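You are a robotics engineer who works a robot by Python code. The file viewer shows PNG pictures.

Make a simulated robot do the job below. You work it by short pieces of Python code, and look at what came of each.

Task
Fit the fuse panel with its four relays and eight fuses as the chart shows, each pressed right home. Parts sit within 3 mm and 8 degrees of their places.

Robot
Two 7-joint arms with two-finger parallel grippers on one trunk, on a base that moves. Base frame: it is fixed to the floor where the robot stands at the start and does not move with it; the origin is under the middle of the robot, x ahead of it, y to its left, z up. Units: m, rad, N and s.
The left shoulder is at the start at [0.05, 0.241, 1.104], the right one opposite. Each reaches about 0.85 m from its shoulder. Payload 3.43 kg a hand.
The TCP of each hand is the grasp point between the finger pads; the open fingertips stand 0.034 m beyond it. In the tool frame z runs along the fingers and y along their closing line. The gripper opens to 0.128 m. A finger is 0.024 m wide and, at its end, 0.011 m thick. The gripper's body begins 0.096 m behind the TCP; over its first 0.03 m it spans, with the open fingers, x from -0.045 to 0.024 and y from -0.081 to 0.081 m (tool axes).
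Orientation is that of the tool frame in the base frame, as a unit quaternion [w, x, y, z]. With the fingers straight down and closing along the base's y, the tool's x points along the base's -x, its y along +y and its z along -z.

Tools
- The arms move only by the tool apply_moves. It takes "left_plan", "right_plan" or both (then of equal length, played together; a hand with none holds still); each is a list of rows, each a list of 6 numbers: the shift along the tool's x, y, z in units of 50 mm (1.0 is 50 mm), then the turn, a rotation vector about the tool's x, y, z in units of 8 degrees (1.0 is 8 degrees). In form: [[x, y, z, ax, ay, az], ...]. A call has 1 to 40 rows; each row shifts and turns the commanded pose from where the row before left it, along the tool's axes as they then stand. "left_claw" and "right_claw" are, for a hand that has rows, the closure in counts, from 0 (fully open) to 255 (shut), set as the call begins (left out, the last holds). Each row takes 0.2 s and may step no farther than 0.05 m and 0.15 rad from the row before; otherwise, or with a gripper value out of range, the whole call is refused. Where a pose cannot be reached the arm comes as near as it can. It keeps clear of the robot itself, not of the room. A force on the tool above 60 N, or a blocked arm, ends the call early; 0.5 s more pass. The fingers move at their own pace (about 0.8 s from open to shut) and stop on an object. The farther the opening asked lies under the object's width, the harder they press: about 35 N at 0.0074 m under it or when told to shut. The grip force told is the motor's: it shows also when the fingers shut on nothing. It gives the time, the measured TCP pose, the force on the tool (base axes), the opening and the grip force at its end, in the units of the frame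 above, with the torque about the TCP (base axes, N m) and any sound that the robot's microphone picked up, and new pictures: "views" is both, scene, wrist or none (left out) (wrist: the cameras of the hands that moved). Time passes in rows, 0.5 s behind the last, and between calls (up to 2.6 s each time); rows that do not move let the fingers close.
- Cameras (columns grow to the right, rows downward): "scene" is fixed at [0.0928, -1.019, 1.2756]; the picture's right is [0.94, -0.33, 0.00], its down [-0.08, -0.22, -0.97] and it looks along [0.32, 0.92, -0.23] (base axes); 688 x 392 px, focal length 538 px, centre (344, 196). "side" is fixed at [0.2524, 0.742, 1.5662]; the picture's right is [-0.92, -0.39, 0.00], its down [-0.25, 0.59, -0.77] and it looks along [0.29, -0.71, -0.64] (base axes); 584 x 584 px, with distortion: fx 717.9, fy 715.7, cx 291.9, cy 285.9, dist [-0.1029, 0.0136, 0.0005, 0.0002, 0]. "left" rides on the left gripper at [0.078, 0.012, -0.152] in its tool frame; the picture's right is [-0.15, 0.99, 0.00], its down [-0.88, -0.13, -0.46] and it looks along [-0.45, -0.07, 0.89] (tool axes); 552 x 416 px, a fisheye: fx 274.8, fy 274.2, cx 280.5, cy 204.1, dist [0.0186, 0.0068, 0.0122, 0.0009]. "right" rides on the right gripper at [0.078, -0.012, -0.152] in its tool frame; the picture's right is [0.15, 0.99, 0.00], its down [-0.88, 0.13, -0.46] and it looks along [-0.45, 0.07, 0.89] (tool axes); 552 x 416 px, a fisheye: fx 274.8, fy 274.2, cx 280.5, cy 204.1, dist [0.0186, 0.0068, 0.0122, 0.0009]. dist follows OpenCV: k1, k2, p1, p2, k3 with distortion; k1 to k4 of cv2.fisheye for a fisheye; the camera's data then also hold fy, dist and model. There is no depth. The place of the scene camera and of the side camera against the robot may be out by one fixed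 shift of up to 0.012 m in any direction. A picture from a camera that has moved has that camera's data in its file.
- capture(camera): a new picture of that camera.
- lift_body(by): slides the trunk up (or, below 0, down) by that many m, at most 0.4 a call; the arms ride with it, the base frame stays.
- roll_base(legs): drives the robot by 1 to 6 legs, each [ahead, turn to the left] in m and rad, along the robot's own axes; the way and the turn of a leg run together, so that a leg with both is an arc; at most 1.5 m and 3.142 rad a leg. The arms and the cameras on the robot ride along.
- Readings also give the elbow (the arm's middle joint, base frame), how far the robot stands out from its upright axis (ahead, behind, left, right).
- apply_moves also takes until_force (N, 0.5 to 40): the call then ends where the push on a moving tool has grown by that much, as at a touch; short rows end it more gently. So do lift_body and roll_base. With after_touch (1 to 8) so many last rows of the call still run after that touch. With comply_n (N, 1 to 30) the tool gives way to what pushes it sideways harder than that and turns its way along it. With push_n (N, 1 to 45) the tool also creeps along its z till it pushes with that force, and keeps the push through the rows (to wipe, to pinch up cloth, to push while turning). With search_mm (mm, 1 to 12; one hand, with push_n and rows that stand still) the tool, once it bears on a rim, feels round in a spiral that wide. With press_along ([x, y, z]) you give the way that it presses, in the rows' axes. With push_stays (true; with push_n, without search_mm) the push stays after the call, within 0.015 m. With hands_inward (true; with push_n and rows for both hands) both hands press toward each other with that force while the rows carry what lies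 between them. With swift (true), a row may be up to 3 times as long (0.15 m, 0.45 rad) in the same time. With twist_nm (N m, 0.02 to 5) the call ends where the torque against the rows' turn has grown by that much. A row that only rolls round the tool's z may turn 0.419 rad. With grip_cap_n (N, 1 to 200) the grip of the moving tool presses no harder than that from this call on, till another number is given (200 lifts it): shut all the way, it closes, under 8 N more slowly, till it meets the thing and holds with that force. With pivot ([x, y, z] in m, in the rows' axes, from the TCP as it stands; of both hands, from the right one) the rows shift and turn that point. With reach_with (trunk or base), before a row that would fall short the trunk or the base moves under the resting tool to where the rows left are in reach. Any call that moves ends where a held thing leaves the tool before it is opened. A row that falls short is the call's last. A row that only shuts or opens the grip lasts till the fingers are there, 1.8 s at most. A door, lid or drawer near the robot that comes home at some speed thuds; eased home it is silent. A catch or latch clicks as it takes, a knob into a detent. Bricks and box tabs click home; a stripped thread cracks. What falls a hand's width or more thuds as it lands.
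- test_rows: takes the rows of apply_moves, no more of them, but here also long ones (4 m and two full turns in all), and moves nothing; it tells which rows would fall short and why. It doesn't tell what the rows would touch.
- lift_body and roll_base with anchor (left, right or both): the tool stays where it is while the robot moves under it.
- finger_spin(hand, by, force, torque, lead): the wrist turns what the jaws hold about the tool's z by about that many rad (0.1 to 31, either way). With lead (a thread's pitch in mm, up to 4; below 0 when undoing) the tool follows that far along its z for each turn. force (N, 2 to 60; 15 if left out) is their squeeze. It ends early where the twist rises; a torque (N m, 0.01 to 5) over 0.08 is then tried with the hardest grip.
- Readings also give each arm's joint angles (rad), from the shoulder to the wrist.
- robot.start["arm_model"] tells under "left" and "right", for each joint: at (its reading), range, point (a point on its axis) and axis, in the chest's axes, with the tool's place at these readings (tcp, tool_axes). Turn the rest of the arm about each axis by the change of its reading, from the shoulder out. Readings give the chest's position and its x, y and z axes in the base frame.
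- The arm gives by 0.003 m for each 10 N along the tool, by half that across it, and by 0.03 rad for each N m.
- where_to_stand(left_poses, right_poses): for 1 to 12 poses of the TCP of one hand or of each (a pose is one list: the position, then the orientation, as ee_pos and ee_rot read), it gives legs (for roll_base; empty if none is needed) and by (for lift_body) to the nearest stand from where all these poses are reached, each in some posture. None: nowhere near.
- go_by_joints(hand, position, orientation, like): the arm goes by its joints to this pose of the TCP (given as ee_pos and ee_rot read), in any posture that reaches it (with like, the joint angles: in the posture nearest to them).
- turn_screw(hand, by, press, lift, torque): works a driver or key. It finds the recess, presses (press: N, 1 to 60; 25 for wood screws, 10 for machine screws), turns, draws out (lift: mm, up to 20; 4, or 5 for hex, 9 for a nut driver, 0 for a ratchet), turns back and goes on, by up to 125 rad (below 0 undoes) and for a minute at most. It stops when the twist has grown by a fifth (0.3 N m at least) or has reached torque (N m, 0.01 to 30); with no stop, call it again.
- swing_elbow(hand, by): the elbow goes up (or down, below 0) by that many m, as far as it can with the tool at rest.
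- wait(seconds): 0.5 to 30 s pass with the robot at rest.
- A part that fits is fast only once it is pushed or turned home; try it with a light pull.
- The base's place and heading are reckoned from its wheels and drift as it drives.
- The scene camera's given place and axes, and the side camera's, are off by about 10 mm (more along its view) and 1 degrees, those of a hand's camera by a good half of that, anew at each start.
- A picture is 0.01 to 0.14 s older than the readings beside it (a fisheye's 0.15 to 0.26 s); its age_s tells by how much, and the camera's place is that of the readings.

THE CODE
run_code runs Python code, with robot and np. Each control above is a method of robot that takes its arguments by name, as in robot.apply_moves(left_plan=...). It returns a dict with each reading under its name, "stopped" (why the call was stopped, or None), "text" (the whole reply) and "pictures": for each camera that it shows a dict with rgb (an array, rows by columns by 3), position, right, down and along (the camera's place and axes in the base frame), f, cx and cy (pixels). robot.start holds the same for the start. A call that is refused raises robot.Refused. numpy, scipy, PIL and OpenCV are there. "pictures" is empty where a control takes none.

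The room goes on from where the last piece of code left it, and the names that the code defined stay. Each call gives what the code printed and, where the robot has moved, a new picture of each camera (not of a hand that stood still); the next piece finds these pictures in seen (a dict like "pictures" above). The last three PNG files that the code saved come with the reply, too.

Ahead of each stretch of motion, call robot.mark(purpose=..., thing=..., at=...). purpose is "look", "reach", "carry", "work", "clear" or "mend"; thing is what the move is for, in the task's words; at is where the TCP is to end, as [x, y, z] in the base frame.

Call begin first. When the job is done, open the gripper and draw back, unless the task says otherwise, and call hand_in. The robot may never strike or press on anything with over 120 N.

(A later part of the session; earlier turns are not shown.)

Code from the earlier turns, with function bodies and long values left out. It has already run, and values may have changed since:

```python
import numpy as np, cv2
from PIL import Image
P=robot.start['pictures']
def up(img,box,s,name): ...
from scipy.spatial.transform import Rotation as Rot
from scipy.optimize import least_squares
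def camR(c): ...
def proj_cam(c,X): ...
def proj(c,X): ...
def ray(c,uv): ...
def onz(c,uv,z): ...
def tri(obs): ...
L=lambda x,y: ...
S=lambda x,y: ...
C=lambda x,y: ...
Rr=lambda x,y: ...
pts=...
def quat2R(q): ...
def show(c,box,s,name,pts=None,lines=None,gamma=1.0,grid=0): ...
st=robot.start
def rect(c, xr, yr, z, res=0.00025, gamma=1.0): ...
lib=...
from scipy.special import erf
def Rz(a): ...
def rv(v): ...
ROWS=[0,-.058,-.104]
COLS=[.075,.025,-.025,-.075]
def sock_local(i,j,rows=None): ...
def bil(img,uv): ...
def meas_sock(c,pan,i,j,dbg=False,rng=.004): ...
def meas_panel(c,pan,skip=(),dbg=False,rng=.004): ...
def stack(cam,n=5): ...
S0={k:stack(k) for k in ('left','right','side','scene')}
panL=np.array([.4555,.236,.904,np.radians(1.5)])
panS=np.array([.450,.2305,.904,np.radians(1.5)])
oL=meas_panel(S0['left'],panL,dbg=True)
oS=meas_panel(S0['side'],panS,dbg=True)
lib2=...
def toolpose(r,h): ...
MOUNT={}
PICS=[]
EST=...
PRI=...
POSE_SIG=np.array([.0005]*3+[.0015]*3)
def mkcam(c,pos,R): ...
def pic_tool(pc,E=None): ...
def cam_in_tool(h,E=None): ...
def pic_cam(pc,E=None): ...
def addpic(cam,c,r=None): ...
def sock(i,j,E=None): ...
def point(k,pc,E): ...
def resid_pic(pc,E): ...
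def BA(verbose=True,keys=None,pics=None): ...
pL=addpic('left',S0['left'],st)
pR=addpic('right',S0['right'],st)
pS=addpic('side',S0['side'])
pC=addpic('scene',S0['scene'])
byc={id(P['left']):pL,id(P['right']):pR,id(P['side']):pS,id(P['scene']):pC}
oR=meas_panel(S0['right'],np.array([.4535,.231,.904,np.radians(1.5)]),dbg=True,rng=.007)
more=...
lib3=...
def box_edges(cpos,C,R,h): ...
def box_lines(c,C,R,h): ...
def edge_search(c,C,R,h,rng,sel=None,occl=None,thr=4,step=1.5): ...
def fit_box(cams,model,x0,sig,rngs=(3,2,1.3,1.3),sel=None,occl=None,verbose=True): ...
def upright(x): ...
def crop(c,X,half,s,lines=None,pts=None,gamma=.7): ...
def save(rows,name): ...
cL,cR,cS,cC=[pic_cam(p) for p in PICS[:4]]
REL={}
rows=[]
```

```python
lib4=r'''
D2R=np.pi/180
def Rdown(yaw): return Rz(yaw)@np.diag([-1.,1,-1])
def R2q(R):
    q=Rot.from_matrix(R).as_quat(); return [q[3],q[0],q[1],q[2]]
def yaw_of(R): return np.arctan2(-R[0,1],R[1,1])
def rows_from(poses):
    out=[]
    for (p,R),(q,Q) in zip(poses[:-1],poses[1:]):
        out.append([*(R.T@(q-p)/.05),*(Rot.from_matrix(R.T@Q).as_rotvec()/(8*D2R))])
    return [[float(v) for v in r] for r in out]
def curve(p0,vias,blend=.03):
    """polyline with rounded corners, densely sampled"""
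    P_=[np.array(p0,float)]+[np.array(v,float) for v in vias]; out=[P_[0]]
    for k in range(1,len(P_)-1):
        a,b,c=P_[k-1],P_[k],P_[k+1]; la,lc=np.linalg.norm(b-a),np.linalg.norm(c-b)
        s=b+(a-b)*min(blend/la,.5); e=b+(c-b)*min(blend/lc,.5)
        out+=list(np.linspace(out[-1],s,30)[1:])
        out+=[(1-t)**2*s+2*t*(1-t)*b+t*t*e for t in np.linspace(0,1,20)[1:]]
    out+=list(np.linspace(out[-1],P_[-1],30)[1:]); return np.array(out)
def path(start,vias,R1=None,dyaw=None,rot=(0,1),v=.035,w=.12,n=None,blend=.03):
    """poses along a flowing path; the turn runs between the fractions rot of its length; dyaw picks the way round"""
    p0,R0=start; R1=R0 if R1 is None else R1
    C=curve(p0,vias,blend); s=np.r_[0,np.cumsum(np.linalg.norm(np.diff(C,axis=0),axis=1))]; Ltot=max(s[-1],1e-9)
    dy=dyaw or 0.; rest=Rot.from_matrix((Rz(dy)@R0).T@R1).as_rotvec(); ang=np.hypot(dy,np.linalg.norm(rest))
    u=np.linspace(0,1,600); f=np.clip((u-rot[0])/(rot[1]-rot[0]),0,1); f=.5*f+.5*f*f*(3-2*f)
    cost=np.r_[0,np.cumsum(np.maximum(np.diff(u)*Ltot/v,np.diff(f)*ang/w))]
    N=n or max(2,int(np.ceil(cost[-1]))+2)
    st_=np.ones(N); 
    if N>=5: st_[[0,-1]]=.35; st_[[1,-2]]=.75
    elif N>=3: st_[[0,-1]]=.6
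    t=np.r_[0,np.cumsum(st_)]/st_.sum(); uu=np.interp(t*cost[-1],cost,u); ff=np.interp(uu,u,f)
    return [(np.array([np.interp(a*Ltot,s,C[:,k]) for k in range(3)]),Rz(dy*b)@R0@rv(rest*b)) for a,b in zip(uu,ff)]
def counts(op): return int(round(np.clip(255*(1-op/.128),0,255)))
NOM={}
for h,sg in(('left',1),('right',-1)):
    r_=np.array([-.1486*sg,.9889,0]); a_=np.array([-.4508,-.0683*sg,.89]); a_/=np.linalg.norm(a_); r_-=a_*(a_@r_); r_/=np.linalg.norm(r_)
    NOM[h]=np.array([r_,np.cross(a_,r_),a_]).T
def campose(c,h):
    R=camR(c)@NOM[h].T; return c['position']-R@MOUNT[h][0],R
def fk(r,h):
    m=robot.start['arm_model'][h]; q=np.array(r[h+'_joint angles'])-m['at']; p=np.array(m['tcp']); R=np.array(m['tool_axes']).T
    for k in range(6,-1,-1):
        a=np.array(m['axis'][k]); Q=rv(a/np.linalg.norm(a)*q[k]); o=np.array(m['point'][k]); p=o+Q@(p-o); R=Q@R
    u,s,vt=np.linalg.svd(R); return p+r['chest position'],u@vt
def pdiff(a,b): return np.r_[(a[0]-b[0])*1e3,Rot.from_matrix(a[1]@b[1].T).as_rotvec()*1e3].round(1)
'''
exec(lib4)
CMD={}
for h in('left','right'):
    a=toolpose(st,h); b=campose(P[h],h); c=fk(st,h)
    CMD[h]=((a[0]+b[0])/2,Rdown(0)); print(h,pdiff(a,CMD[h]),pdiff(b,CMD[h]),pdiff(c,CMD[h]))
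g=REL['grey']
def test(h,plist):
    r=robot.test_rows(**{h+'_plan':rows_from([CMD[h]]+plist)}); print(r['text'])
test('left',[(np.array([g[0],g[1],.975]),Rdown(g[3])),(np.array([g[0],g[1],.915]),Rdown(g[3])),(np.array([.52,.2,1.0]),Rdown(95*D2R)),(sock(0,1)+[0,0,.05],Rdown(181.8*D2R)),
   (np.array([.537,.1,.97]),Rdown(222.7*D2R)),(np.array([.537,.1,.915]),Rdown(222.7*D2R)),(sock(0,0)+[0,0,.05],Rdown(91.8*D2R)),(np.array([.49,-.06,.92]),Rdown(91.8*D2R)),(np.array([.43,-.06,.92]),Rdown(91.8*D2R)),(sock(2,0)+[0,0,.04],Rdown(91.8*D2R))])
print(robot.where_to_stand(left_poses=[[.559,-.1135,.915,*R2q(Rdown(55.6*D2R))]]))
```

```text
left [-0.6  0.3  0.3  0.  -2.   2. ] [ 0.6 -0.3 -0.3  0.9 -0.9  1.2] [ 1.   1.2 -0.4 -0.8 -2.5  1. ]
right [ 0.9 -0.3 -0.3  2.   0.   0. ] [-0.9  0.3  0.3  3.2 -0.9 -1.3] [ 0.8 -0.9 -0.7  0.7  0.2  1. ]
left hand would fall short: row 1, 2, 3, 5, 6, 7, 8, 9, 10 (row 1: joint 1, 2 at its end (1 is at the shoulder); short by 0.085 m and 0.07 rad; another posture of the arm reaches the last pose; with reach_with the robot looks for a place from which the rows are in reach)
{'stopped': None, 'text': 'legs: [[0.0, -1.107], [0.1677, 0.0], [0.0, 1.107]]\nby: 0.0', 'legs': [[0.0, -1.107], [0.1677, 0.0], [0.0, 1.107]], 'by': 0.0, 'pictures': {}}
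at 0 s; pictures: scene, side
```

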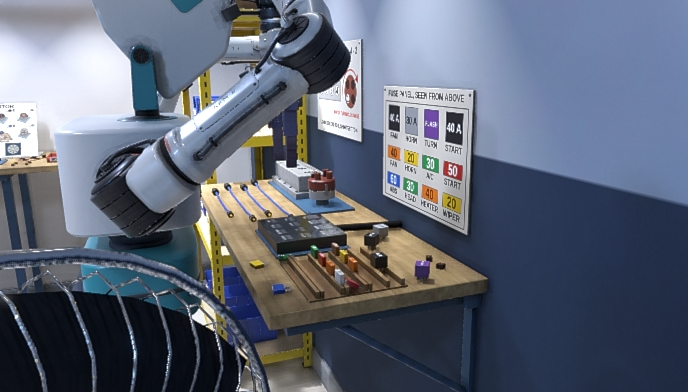

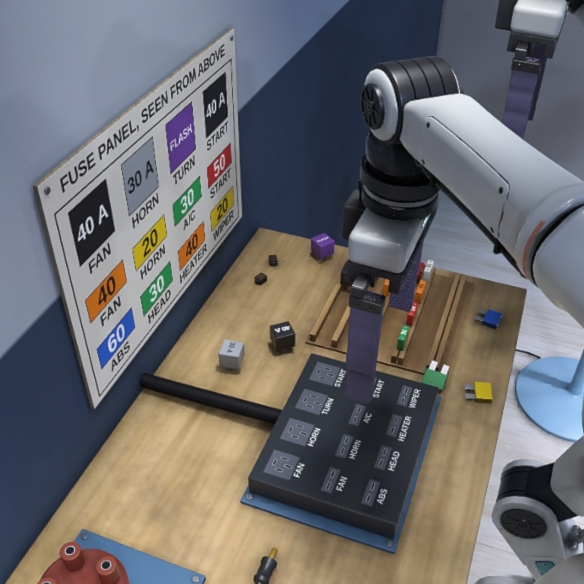

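```python
lib5=r'''
AM={h:robot.start['arm_model'][h] for h in('left','right')}
def fkq(h,q,chest=(0,0,1.104),full=False):
    m=AM[h]; d=np.array(q)-m['at']; A=np.eye(3); b=np.array(chest,float); pts=[]; axs=[]
    for k in range(7):
        a=np.array(m['axis'][k]); a=a/np.linalg.norm(a); o=np.array(m['point'][k])
        pts.append(A@o+b); axs.append(A@a); Q=rv(a*d[k]); b=b+A@(o-Q@o); A=A@Q
    p=A@m['tcp']+b; R=A@np.array(m['tool_axes']).T
    return (p,R,np.array(pts),np.array(axs)) if full else (p,R)
def ik(h,p,R,q0,chest=(0,0,1.104),w=.002,margin=.03):
    lo,hi=np.array(AM[h]['range']).T; q0=np.array(q0,float)
    def f(q):
        a,B=fkq(h,q,chest); return np.r_[a-p,.3*Rot.from_matrix(B@R.T).as_rotvec(),w*(q-q0)]
    s=least_squares(f,np.clip(q0,lo+margin+1e-4,hi-margin-1e-4),bounds=(lo+margin,hi-margin)); return s.x,np.linalg.norm(s.fun[:6])
'''
exec(lib5)
qL=np.array(st['left_joint angles']); qR=np.array(st['right_joint angles'])
rng_=np.random.default_rng(0); lo,hi=np.array(AM['left']['range']).T
def sols(h,p,R,n=40,chest=(0,0,1.104)):
    out=[]
    for i in range(n):
        q,e=ik(h,p,R,rng_.uniform(lo,hi),chest,w=1e-4)
        if e<.001: out.append(q)
    return sorted(out,key=lambda q:q[0])
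for q in sols('left',np.array([g[0],g[1],.98]),Rdown(g[3])): print(q.round(2),fkq('left',q,full=True)[2][3].round(3))
print()
for q in sols('left',np.array([.537,.1,.915]),Rdown(132.7*D2R),25): print(q.round(2),fkq('left',q,full=True)[2][3].round(3))
```

```text
[ 1.54  0.29 -1.05  1.02  1.26 -1.98  0.83] [0.352 0.314 1.103]
[ 1.54  0.29 -1.05  1.02  1.26 -1.98  0.83] [0.352 0.314 1.103]
[ 1.54  0.29 -1.05  1.02  1.26 -1.98  0.83] [0.352 0.314 1.103]
[ 1.54  0.29 -1.05  1.02  1.26 -1.98  0.83] [0.352 0.314 1.103]
[ 1.54  0.29 -1.05  1.02  1.26 -1.98  0.83] [0.352 0.314 1.103]
[ 1.54  0.29 -1.05  1.02 -1.88  1.98 -2.31] [0.352 0.314 1.103]
[ 1.62  0.33 -1.24  1.02 -1.72  1.89 -2.29] [0.349 0.323 1.124]
[ 1.69  0.35 -1.39  1.02  1.55 -1.82  0.86] [0.346 0.328 1.143]
[ 1.81  0.35 -1.64  1.02 -1.38  1.7  -2.3 ] [0.34  0.329 1.174]
[ 1.81  0.35 -1.65  1.02 -1.38  1.7  -2.3 ] [0.34  0.329 1.174]
[ 1.82  0.35 -1.67  1.02 -1.37  1.69 -2.3 ] [0.339 0.329 1.177]
[ 1.82  0.35 -1.67  1.02  1.78 -1.69  0.84] [0.339 0.329 1.177]
[ 2.15  0.19 -2.42  1.02  2.44 -1.37  0.66] [0.315 0.286 1.26 ]

[ 1.51  0.34 -1.32  1.3  -1.69  1.78  0.12] [0.348 0.326 1.091]
[ 1.58  0.35 -1.43  1.3  -1.6   1.71  0.12] [0.348 0.33  1.11 ]
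[ 1.87  0.33 -1.9   1.3  -1.23  1.43  0.08] [0.338 0.323 1.187]
[ 1.89  0.32 -1.93  1.3  -1.21  1.42  0.07] [0.337 0.321 1.19 ]
[ 2.19  0.09 -2.51  1.3   2.51 -1.11  2.97] [0.311 0.259 1.271]
[ 2.19  0.09 -2.51  1.3   2.51 -1.11  2.97] [0.311 0.258 1.271]
[ 2.19  0.09 -2.51  1.3   2.51 -1.11  2.97] [0.311 0.258 1.271]
at 0 s; pictures: none, as the robot has not moved
```

```python
def simpath(h,q0,q1,n=9):
    for t in np.linspace(0,1,n):
        p,R,pts,ax=fkq(h,q0+(q1-q0)*t,full=True); print(round(t,2),'tip',(p+R[:,2]*.034).round(3),'z',R[:,2].round(2),'wrist',pts[5].round(3),'elbow',pts[3].round(3))
for tgt in ([.584,.16,.98],[.50,.19,1.05],[.45,.21,1.08],[.40,.24,1.09]):
    q1,e=ik('left',np.array(tgt),Rdown(g[3]),[2.0,.4,-1.8,1.3,-1.2,1.6,-2.3],w=1e-3); print(tgt,q1.round(2),e); simpath('left',qL,q1)
```

```text
[0.584, 0.16, 0.98] [ 1.91  0.34 -1.85  1.02 -1.22  1.61 -2.32] 3.175944013634719e-06
0.0 tip [0.368 0.242 1.055] z [ 0. -0. -1.] wrist [0.368 0.242 1.325] elbow [0.151 0.45  1.311]
0.12 tip [0.39  0.344 1.074] z [ 0.13 -0.17 -0.98] wrist [0.355 0.391 1.337] elbow [0.085 0.503 1.267]
0.25 tip [0.397 0.413 1.047] z [ 0.22 -0.36 -0.9 ] wrist [0.337 0.512 1.291] elbow [0.053 0.538 1.195]
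0.38 tip [0.415 0.424 0.99 ] z [ 0.24 -0.55 -0.8 ] wrist [0.352 0.572 1.206] elbow [0.065 0.551 1.118]
0.5 tip [0.451 0.376 0.934] z [ 0.16 -0.68 -0.71] wrist [0.409 0.56  1.127] elbow [0.117 0.541 1.059]
0.62 tip [0.489 0.291 0.902] z [ 0.01 -0.72 -0.69] wrist [0.487 0.486 1.089] elbow [0.191 0.51  1.038]
0.75 tip [0.516 0.209 0.891] z [-0.13 -0.62 -0.77] wrist [0.552 0.376 1.101] elbow [0.266 0.46  1.06 ]
0.88 tip [0.543 0.161 0.901] z [-0.15 -0.37 -0.92] wrist [0.584 0.259 1.148] elbow [0.318 0.397 1.119]
1.0 tip [0.584 0.16  0.946] z [ 0. -0. -1.] wrist [0.584 0.16  1.216] elbow [0.334 0.326 1.198]
[0.5, 0.19, 1.05] [ 2.11  0.58 -1.81  1.42 -1.14  1.7  -2.15] 1.8476218330405606e-06
0.0 tip [0.368 0.242 1.055] z [ 0. -0. -1.] wrist [0.368 0.242 1.325] elbow [0.151 0.45  1.311]
0.12 tip [0.377 0.335 1.076] z [ 0.12 -0.13 -0.98] wrist [0.346 0.371 1.342] elbow [0.082 0.498 1.276]
0.25 tip [0.374 0.392 1.061] z [ 0.19 -0.31 -0.93] wrist [0.322 0.474 1.312] elbow [0.045 0.532 1.212]
0.38 tip [0.385 0.399 1.024] z [ 0.21 -0.48 -0.85] wrist [0.328 0.53  1.254] elbow [0.05  0.549 1.143]
0.5 tip [0.411 0.359 0.991] z [ 0.14 -0.62 -0.77] wrist [0.372 0.526 1.2  ] elbow [0.093 0.548 1.09 ]
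0.62 tip [0.44  0.292 0.976] z [ 0.02 -0.66 -0.75] wrist [0.434 0.47  1.179] elbow [0.159 0.53  1.072]
0.75 tip [0.46  0.226 0.975] z [-0.09 -0.56 -0.82] wrist [0.485 0.378 1.197] elbow [0.227 0.496 1.096]
0.88 tip [0.477 0.186 0.985] z [-0.11 -0.33 -0.94] wrist [0.506 0.277 1.238] elbow [0.274 0.45  1.157]
1.0 tip [0.5   0.19  1.016] z [-0.  0. -1.] wrist [0.5   0.19  1.286] elbow [0.285 0.394 1.238]
[0.45, 0.21, 1.08] [ 2.21  0.7  -1.78  1.6  -1.09  1.77 -2.07] 3.2737658606435868e-06
0.0 tip [0.368 0.242 1.055] z [ 0. -0. -1.] wrist [0.368 0.242 1.325] elbow [0.151 0.45  1.311]
0.12 tip [0.37  0.331 1.077] z [ 0.11 -0.11 -0.99] wrist [0.341 0.361 1.344] elbow [0.08  0.495 1.28 ]
0.25 tip [0.362 0.383 1.067] z [ 0.18 -0.27 -0.94] wrist [0.314 0.457 1.322] elbow [0.04  0.529 1.221]
0.38 tip [0.366 0.389 1.039] z [ 0.2  -0.45 -0.87] wrist [0.314 0.51  1.274] elbow [0.04  0.547 1.155]
0.5 tip [0.386 0.354 1.014] z [ 0.14 -0.58 -0.8 ] wrist [0.348 0.511 1.231] elbow [0.078 0.55  1.104]
0.62 tip [0.408 0.296 1.004] z [ 0.03 -0.62 -0.79] wrist [0.4   0.463 1.216] elbow [0.139 0.538 1.087]
0.75 tip [0.424 0.239 1.008] z [-0.07 -0.53 -0.84] wrist [0.443 0.383 1.236] elbow [0.202 0.512 1.11 ]
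0.88 tip [0.435 0.206 1.019] z [-0.09 -0.31 -0.95] wrist [0.459 0.29  1.274] elbow [0.245 0.474 1.169]
1.0 tip [0.45  0.21  1.046] z [-0.  0. -1.] wrist [0.45  0.21  1.316] elbow [0.253 0.427 1.248]
[0.4, 0.24, 1.09] [ 2.28  0.86 -1.75  1.78 -1.05  1.82 -2.02] 4.567133013350778e-06
0.0 tip [0.368 0.242 1.055] z [ 0. -0. -1.] wrist [0.368 0.242 1.325] elbow [0.151 0.45  1.311]
0.12 tip [0.363 0.327 1.078] z [ 0.1  -0.09 -0.99] wrist [0.337 0.35  1.345] elbow [0.078 0.492 1.285]
0.25 tip [0.349 0.376 1.071] z [ 0.16 -0.23 -0.96] wrist [0.305 0.438 1.33 ] elbow [0.034 0.524 1.232]
0.38 tip [0.346 0.384 1.048] z [ 0.18 -0.39 -0.9 ] wrist [0.298 0.489 1.292] elbow [0.028 0.544 1.17 ]
0.5 tip [0.358 0.355 1.027] z [ 0.14 -0.52 -0.85] wrist [0.321 0.495 1.255] elbow [0.058 0.551 1.12 ]
0.62 tip [0.374 0.308 1.019] z [ 0.04 -0.56 -0.83] wrist [0.362 0.458 1.242] elbow [0.111 0.546 1.1  ]
0.75 tip [0.385 0.261 1.022] z [-0.04 -0.48 -0.87] wrist [0.396 0.391 1.258] elbow [0.169 0.528 1.117]
0.88 tip [0.392 0.234 1.033] z [-0.06 -0.29 -0.96] wrist [0.409 0.312 1.291] elbow [0.209 0.5   1.169]
1.0 tip [0.4   0.24  1.056] z [-0.  0. -1.] wrist [0.4   0.24  1.326] elbow [0.217 0.464 1.242]
at 0 s; pictures: none, as the robot has not moved
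```

```python
Image.fromarray(np.hstack([rect(cL,(.22,.60),(-.16,.13),.902,.0004,.7),rect(cR,(.22,.60),(-.16,.13),.902,.0004,.7)])).save('a.png')
q0=[1.9,.1,-1.9,1.,-1.2,1.5,-.6]
def rep(name,h,p,R,q0=q0):
    q,e=ik(h,np.array(p),R,q0,w=1e-3); print(name,q.round(2),round(e,4),fkq(h,q,full=True)[2][3].round(3)); return q
for n,u in dict(o1=Rr(314,503),o2=Rr(303,624),y=Rr(447,642),rr=Rr(290,770)).items():
    X=onz(cR,u[1],.902)[0]; print(n,X); rep(n,'left',X+[0,0,.016],Rdown(91.8*D2R))
pu=REL['pur']
for lean in(0,10,15,20):
    R=Rdown(pu[3])@rv([0,-lean*D2R,0]); print(R[:,2])
    rep('pur%d'%lean,'left',np.array([pu[0],pu[1],.881])-R[:,2]*.034,R,[1.9,.1,-1.9,1.,-1.2,1.5,-2.5])
rep('R turn','right',sock(0,2)+[0,0,.04],Rdown(0),qR)
```

```text
o1 [ 0.3861 -0.0577  0.902 ]
o1 [ 1.97  0.03 -1.84  1.61 -1.17  1.32 -0.07] 0.0 [0.338 0.232 1.22 ]
o2 [ 0.4325 -0.0565  0.902 ]
o2 [ 1.93  0.01 -1.85  1.43 -1.17  1.37 -0.22] 0.0 [0.343 0.225 1.207]
y [ 0.4326 -0.0044  0.902 ]
y [ 1.95  0.17 -1.87  1.58 -1.19  1.35 -0.23] 0.0 [0.339 0.275 1.212]
rr [ 0.494 -0.055  0.902]
rr [ 1.87 -0.06 -1.86  1.13 -1.17  1.43 -0.42] 0.0 [0.347 0.205 1.188]
[ 0.  0. -1.]
pur0 [ 1.66 -0.37 -1.57  0.47 -1.5   1.6  -2.9 ] 0.0156 [0.33 0.11 1.13]
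[ 0.1433 -0.0981 -0.9848]
pur10 [ 1.8  -0.22 -1.85  0.82 -1.25  1.33 -2.73] 0.0 [0.342 0.154 1.165]
[ 0.2136 -0.1462 -0.9659]
pur15 [ 1.82 -0.13 -1.86  1.02 -1.32  1.21 -2.62] 0.0 [0.347 0.182 1.174]
[ 0.2822 -0.1932 -0.9397]
pur20 [ 1.84 -0.06 -1.86  1.18 -1.41  1.11 -2.51] 0.0 [0.349 0.204 1.179]
R turn [ 1.75 -0.37 -1.57  0.88 -1.41  1.56 -1.89] 0.0307 [ 0.327 -0.11   1.153]
at 0 s; pictures: a.png
```

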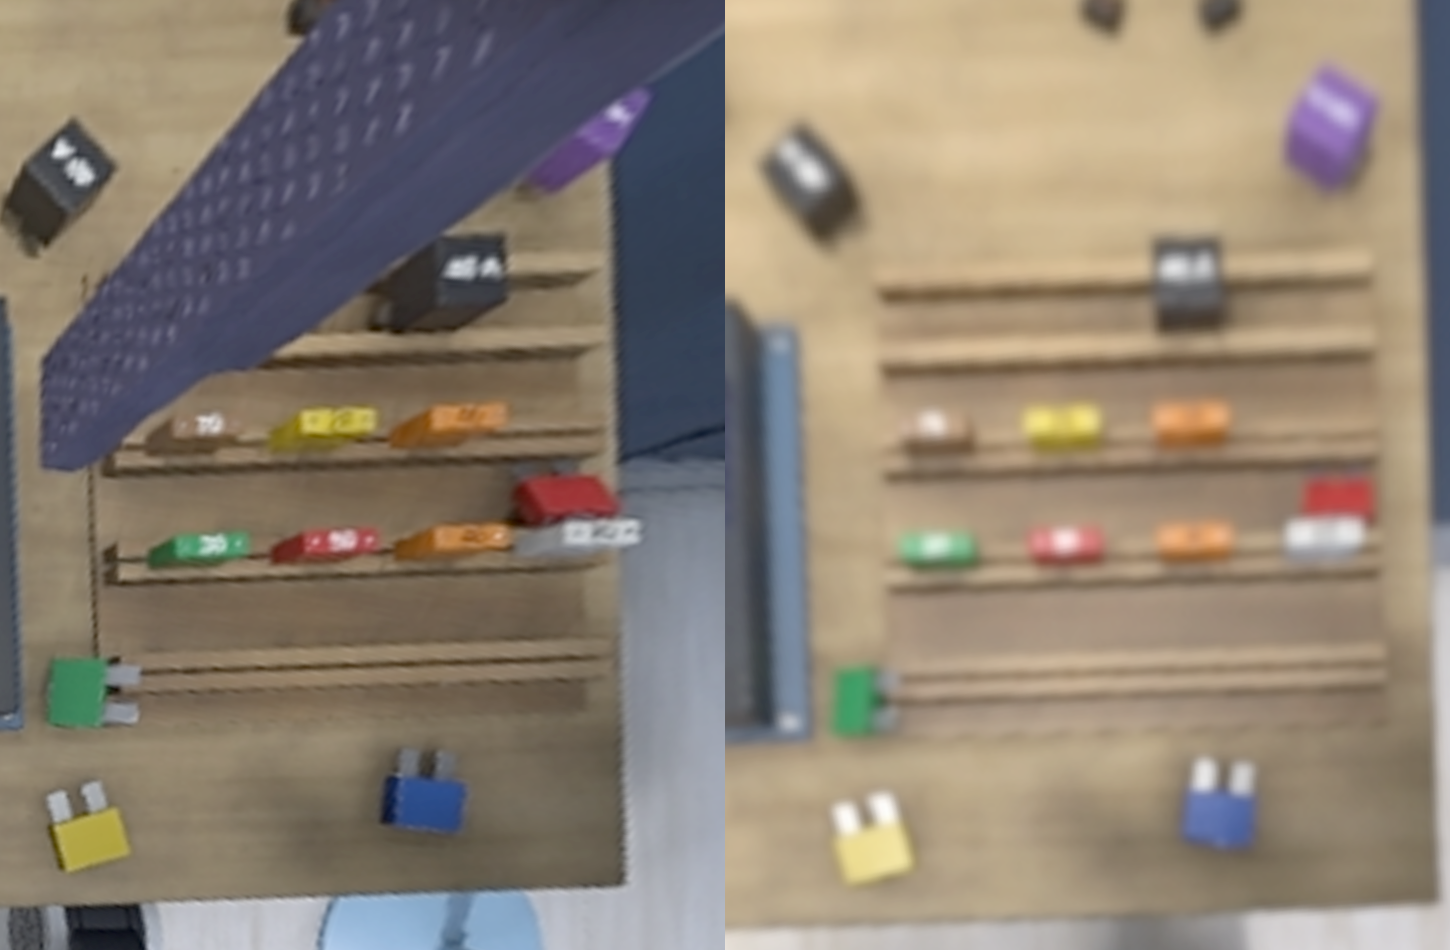

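```python
robot.mark(purpose='reach',thing='grey 30 A relay',at=[float(g[0]),float(g[1]),.915])
tp=np.array([.50,.19,1.05]); tR=Rdown(g[3])
r=robot.go_by_joints(hand='left',position=tp.tolist(),orientation=[float(v) for v in R2q(tR)],like=[2.11,.58,-1.81,1.42,-1.14,1.7,-2.15])
print(r['text']); CMD['left']=(tp,tR); LAST=r
c=stack('left',4)
print(pdiff(toolpose(r,'left'),CMD['left']),pdiff(campose(c,'left'),CMD['left']),pdiff(fk(r,'left'),CMD['left']))
```

```text
time: 5.3
left_ee_pos: [0.4994, 0.1906, 1.0499]
left_ee_rot: [-0.001, -0.085, 0.996, 0.002]
left_contact_force: [0.7, -0.4, -0.5]
left_moment: [0.05, -0.02, 0.03]
left_opening: 0.1281
left_gripper_force: 0.0
left_joint angles: [2.066, 0.585, -1.744, 1.422, -1.18, 1.738, -2.136]
left_elbow: [0.2921, 0.3964, 1.2271]
right_ee_pos: [0.3023, -0.0435, 1.1955]
right_ee_rot: [0.001, 0.0, 1.0, 0.001]
right_contact_force: [0.0, -0.2, -0.4]
right_moment: [0.01, 0.02, 0.01]
right_opening: 0.1281
right_gripper_force: 0.1
right_joint angles: [2.22, 0.286, -1.222, 1.581, -0.869, 2.011, -1.567]
right_elbow: [0.288, -0.3105, 1.2946]
trunk travel left (down, up): [-0.275, 0.126]
robot x, y, heading: [0.0004, 0.0021, 0.001]
stands out: [0.548, 0.28, 0.463, 0.376]
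chest position: [0.0012, 0.0003, 1.1029]
chest axes: [[1.0, 0.0, -0.0001], [0.0, 1.0, 0.0001], [0.0001, -0.0001, 1.0]]
[-0.6  0.6 -0.1  3.8  2.3 -3.4] [ 0.9 -0.7 -0.1  2.8  0.7 -0.4] [ 1.3  0.9 -1.4  1.5  1.3 -1.5]
at 5 s; pictures: scene, left, side
```

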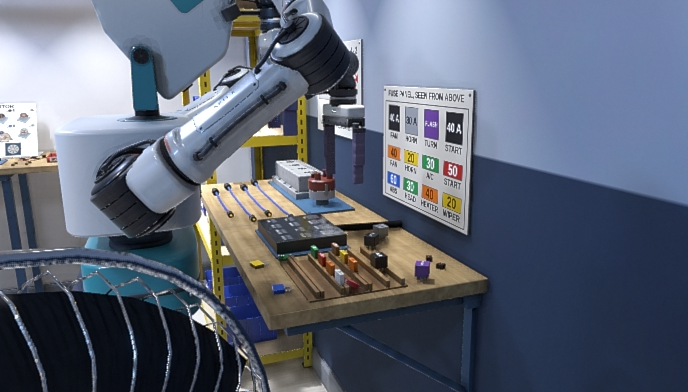

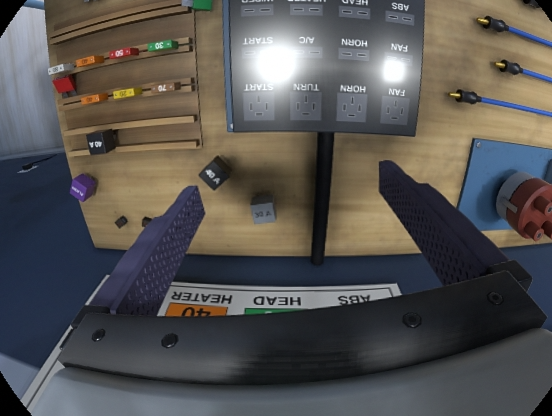

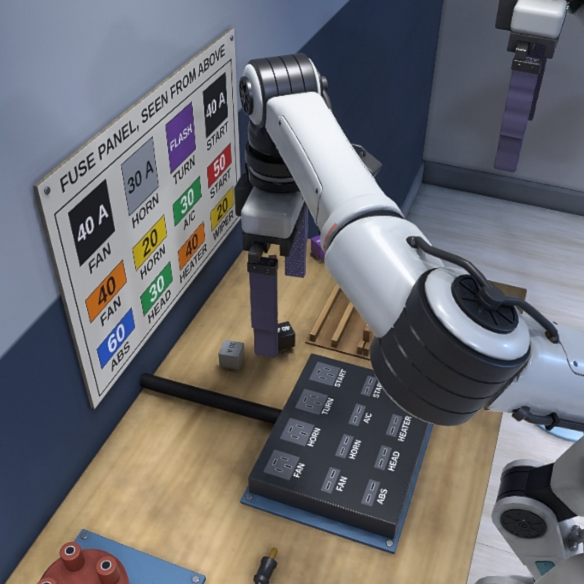

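```python
lib6=r'''
def fused(r,c,h,cmd=None):
    a=toolpose(r,h); f=fk(r,h); L_=[a]+([campose(c,h)] if c is not None else [])
    ps=[x[0] for x in L_]+([cmd[0]]*2 if cmd is not None else [])
    return np.mean(ps,0),Rot.from_matrix([x[1] for x in L_+[f]]).mean().as_matrix()
for h in NOM: MOUNT[h]=(MOUNT[h][0],NOM[h])
FILLED=set()
def look(h,r,cmd=True,n=4,panel=True,skip=(),dbg=False):
    c=stack(h,n); pc=addpic(h,c,r); pc['pose']=fused(r,c,h,CMD[h] if cmd else None); pc['cmd']=CMD[h]
    print('pic',pc['id'],'read',pdiff(toolpose(r,h),CMD[h]),'cam',pdiff(campose(c,h),CMD[h]),'fk',pdiff(fk(r,h),CMD[h]))
    if panel:
        o=meas_panel(pic_cam(pc),EST['pan'],skip=set(skip)|FILLED,dbg=dbg,rng=.003)
        for k,u in o.items(): pc['obs'][k]=np.r_[u,.15]
        print('sockets',[k[1:] for k in o])
    return pc
RELD=[.0276,.0276,.024]
def body_obs(pc,name,dims,sig=.25,verbose=True,**kw):
    b=EST[('body',name)]; c=pic_cam(pc)
    x=fit_box([c],upright,[*b,*dims],[.002,.002,1e-5,.05,.0005,.0005,.001],verbose=verbose,**kw)
    for sx in(-1,1):
        for sy in(-1,1):
            l=np.array([sx*dims[0]/2,sy*dims[1]/2,0]); pc['obs'][('b',name,*l)]=np.r_[proj(c,x[:3]+Rz(x[3])@l)[0],sig*2]
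    return x
'''
exec(lib6)
pL['pose']=fused(st,P['left'],'left'); pR['pose']=fused(st,P['right'],'right')
p4=look('left',r,dbg=True)
for n in REL:
    EST[('body',n)]=REL[n][:4].copy()
for n,pcs in(('grey',[pL,pS,p4,pR]),('blk',[pL,pS,p4,pR]),('pur',[pS,pR,p4])):
    for pc in pcs: body_obs(pc,n,RELD)
SD=BA()
for n in REL: print(n,EST[('body',n)],SD[('body',n)])
c4=pic_cam(p4)
save([[crop(c4,EST[('body',n)][:3]-[0,0,.01],22,10) for n in REL]],'a.png')
Image.fromarray(rect(c4,(.36,.60),(-.16,.08),.901,.00025,.7)).save('b.png')
```

```text
pic 4 read [-0.6  0.6 -0.1  3.8  2.3 -3.4] cam [ 0.9 -0.7 -0.1  2.8  0.7 -0.4] fk [ 1.3  0.9 -1.4  1.5  1.3 -1.5]
0 0 [1.8092 4.5692] 0.71 22.6 4.0 0.35
0 1 [1.8692 4.1565] 0.71 31.1 3.9 0.63
0 2 [1.8733 4.2736] 0.0 12.6 10.9 0.32
0 3 [1.4992 4.2668] 1.07 22.7 9.4 0.4
1 0 [14.7045 -3.1289] 22.14 1700.4 5.8 0.55
1 1 [1.9028 3.9328] 0.48 19.7 7.0 0.57
1 2 [2.3525 4.2651] 1.16 18.0 5.6 0.27
1 3 [4.6056 9.5901] 22.14 636.1 3.9 0.28
2 0 [1.7425 4.1203] 0.56 30.6 2.1 0.81
sockets [(1, 1)]
fit [586.  158.9 898.8 139.1  28.3  27.3  31.7] sd [ 0.2  0.1  0.  15.   0.4  0.3  0.6] n [79] rms px 0.38
fit [584.3 159.9 898.8 178.   27.1  27.8  23.2] sd [0.1 0.1 0.  9.6 0.2 0.3 0.3] n [93] rms px 0.32
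fit [586.7 163.4 898.8 142.8  27.5  27.2  23.1] sd [ 0.1  0.1  0.  10.7  0.2  0.2  0.9] n [90] rms px 0.4
fit [582.6 160.3 898.8 355.8  28.8  27.8  29. ] sd [ 0.4  0.3  0.  26.2  0.7  0.4  0.9] n [55] rms px 0.45
fit [538.3  99.2 897.2 771.2  27.4  27.9  31.6] sd [ 0.2  0.1  0.  11.3  0.2  0.3  0.6] n [78] rms px 0.5
fit [536.9  99.9 897.2 729.2  27.4  27.6  22.6] sd [0.1 0.2 0.  9.  0.2 0.3 0.4] n [79] rms px 0.27
fit [537.1 103.4 897.2 758.2  23.7  27.3  23.2] sd [0.2 0.2 0.  9.5 0.4 0.2 0.6] n [81] rms px 0.38
fit [535.6 101.6 897.2 717.3  27.2  26.6  23.8] sd [ 0.4  0.3  0.  19.9  0.6  0.4  0.7] n [56] rms px 0.58
fit [ 559.1 -113.7  898.5 -612.8   27.6   26.9   24. ] sd [ 0.2  0.2  0.  14.8  0.3  0.3  0.4] n [77] rms px 0.27
fit [ 557.5 -113.3  898.5 -570.2   27.7   27.3   22.5] sd [ 0.3  0.2  0.  21.3  0.4  0.4  0.7] n [53] rms px 0.37
fit [ 557.  -109.3  898.5 -604.9   27.8   16.3   22.4] sd [ 0.2  0.3  0.  24.7  0.3  0.5  0.6] n [52] rms px 0.37
pan [452.3 231.3 899.3  33.4] +- [0.8 0.5 1.6 2.3]
grid [  50.1  -58.  -104.1] +- [0.1 0.2 0.3]
fing [66.  33.5] +- [0.5 1. ]
left [-0.8 -5.1  6.   7.8  8.1 -8.7] +- [0.8 0.6 1.5 2.5 2.9 2.2]
right [ 4.   2.9  2.4 -7.4 -4.5 10.3] +- [0.9 0.7 1.7 2.5 2.8 2.3]
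side [ 3.8  9.7  3.1 -3.8  6.2  0.2] +- [1.9 1.7 2.5 2.4 1.9 2.3]
scene [-0.8 -6.1 -6.3 14.3 11.5  9.5] +- [4.5 4.5 5.1 3.8 4.9 3.5]
rms [(0, 'l', 0.59), (1, 'r', 0.86), (2, 's', 0.47), (3, 's', 0.45), (4, 'l', 0.64)]
grey [0.5846 0.1621 0.8997 0.1778] [0.001  0.0006 0.0017 0.0109]
blk [0.5365 0.1023 0.8984 0.7527] [0.0009 0.0006 0.0017 0.0105]
pur [ 0.5593 -0.1125  0.8979 -0.5952] [0.0012 0.001  0.0019 0.0145]
at 5 s; pictures: a.png, b.png
```

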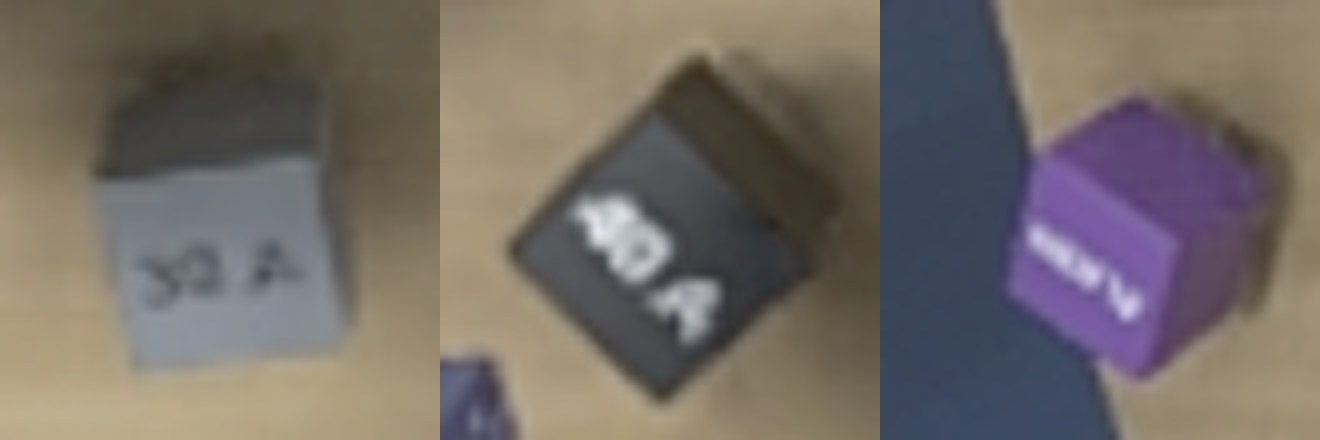

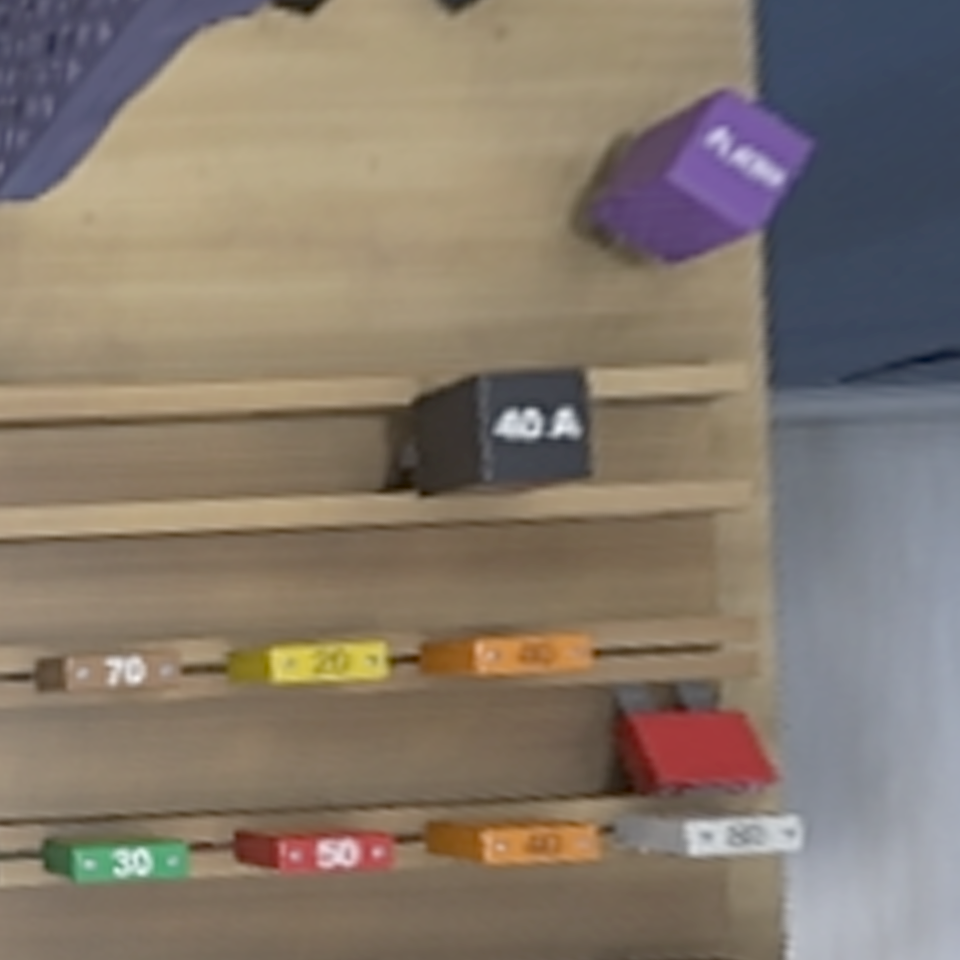

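```python
def repanel(pc,skip=(),dbg=False,rng=.003):
    for k in [k for k in pc['obs'] if k[0]=='s']: del pc['obs'][k]
    o=meas_panel(pic_cam(pc),EST['pan'],skip=set(skip)|FILLED,dbg=dbg,rng=rng)
    for k,u in o.items(): pc['obs'][k]=np.r_[u,.15]
    return [k[1:] for k in o]
print(repanel(p4,dbg=True))
def body_obs(pc,name,dims,sig=.25,verbose=True,**kw):
    b=EST[('body',name)]; c=pic_cam(pc)
    x=fit_box([c],upright,[*b,*dims],[.002,.002,1e-5,.05,.0001,.0001,.0001],verbose=False,**kw)
    if verbose: print(name,pc['id'],((x[:4]-b)*1e3).round(1))
    for sx in(-1,1):
        for sy in(-1,1):
            l=np.array([sx*dims[0]/2,sy*dims[1]/2,0]); pc['obs'][('b',name,*l)]=np.r_[proj(c,x[:3]+Rz(x[3])@l)[0],sig*2]
    return x
rows=[]
for n,pcs in(('grey',[pL,pS,p4,pR]),('blk',[pL,pS,p4,pR]),('pur',[pS,pR,p4,p4])):
    row=[]
    for pc in pcs:
        x=body_obs(pc,n,RELD,rngs=(2,1.3,1.3)); c=pic_cam(pc); row.append(crop(c,x[:3]-[0,0,.012],25,7,box_lines(c,*upright(x))))
    rows.append(row)
save(rows,'a.png')
SD=BA(2)
```

```text
0 0 [-0.359   0.9871] 0.71 22.6 4.0 0.4
0 1 [0.0464 0.5686] 0.7 30.2 4.2 0.68
0 2 [ 0.3842 -0.0106] 0.06 14.7 11.2 0.39
0 3 [0.4333 0.702 ] 0.77 23.8 8.6 0.41
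1 0 [ 6.8747 -3.9993] 5.88 159.9 3.7 0.58
1 1 [0.0263 0.0078] 0.41 18.1 7.3 0.55
1 2 [0.8243 0.2457] 0.92 14.2 5.2 0.27
1 3 [3.442  6.7615] 23.77 794.9 3.8 0.27
2 0 [-0.4923  0.0925] 0.55 30.5 2.2 0.84
[(0, 1), (2, 0)]
grey 0 [ -0.1  -0.3  -0.  -18.9]
grey 2 [-0.3 -0.  -0.   6.1]
grey 4 [  0.6   0.3  -0.  -21. ]
grey 1 [ -0.7  -1.1   0.  111.2]
blk 0 [ 0.3 -0.3 -0.  23.4]
blk 2 [  0.2   0.1  -0.  -22.3]
blk 4 [ 1.1  1.1 -0.  13.3]
blk 1 [  0.4   0.3  -0.  -51.8]
pur 2 [  0.5  -0.4  -0.  -10.7]
pur 1 [ 0.3 -0.3 -0.  32.4]
pur 4 [ 2.2  4.3 -0.  20.9]
pur 4 [ 2.2  4.3 -0.  20.9]
pan [452.7 231.3 898.8  35.2] +- [0.8 0.5 1.6 2.2]
grid [  50.1  -58.1 -104.1] +- [0.1 0.2 0.3]
fing [65.8 33.4] +- [0.5 1. ]
left [-1.1 -4.1  6.5 11.8  8.1 -6.6] +- [0.8 0.6 1.5 2.4 2.7 2.2]
right [ 4.   3.   3.  -6.7 -5.7  9.5] +- [0.8 0.7 1.7 2.5 2.7 2.3]
side [ 2.2  8.6  3.2 -2.7  5.5  3. ] +- [1.9 1.7 2.5 2.4 1.9 2.3]
scene [ 1.4 -7.8 -6.4 14.2 12.  10.9] +- [4.5 4.5 5.1 3.8 4.9 3.5]
('pose', 0) [ 0.2  1.5  0.1  3.3 -0.4  0.1] +- [0.4 0.4 0.4 1.3 1.4 1.1]
('pose', 1) [ 0.3  0.  -0.1 -0.2 -0.5  0.5] +- [0.5 0.5 0.5 1.5 1.5 1.4]
('p', 'yel') [262.4  80.1 870.9] +- [1. 1. 2.]
('p', 'blue') [278.1 -67.4 870.9] +- [1.1 1.2 2. ]
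('p', 'green') [326.   87.3 874.7] +- [1.  1.1 2.2]
('p', 'g30') [383.2  46.8 902. ] +- [1.  1.  1.9]
('p', 'r50') [385.   -5.5 901.8] +- [1.  1.  1.9]
('p', 'grey') [585.1 161.1 898.9] +- [1.3 1.  2. ]
('p', 'blk') [538.1 101.3 897.5] +- [1.2 1.  1.9]
('p', 'pur') [ 561.4 -113.7  898.1] +- [1.5 1.4 2.1]
('p', 'tFR') [ 242.3 -164.9  859.6] +- [1.3 1.5 2.3]
('p', 'tBR') [ 689.5 -150.4  860. ] +- [1.9 1.8 2.4]
('p', 'pFR') [318.  124.4 897.9] +- [1. 1. 2.]
('p', 'pBR') [484.8 128.7 896.7] +- [1.2 1.3 2.2]
('p', 'pFL') [310.4 328.6 898.5] +- [1.  0.9 2. ]
('p', 'pBL') [477.9 335.2 896.6] +- [1.2 1.  2.1]
('p', 'chTL') [ 669.4  340.7 1230.7] +- [2.3 2.3 2.3]
('p', 'chBL') [668.5 343.5 933. ] +- [1.9 1.8 2.7]
('p', 'chTR') [ 684.8  -77.6 1230.4] +- [1.9 3.  2.1]
('p', 'chBR') [684.1 -77.3 931.7] +- [1.8 2.2 2.3]
('pose', 4) [-0.5 -1.5  0.1 -4.1  0.2  0.4] +- [0.4 0.4 0.4 1.3 1.4 1.2]
('body', 'grey') [585.7 161.4 898.2 179.3] +- [ 1.   0.6  1.7 10.8]
('body', 'blk') [537.5 102.3 897.9 750.3] +- [ 0.9  0.6  1.7 10.5]
('body', 'pur') [ 561.5 -112.7  896.4 -582.9] +- [ 1.2  1.   1.9 14.5]
rms [(0, 'l', 0.55), (1, 'r', 0.71), (2, 's', 0.47), (3, 's', 0.46), (4, 'l', 0.5)]
at 5 s; pictures: a.png
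```

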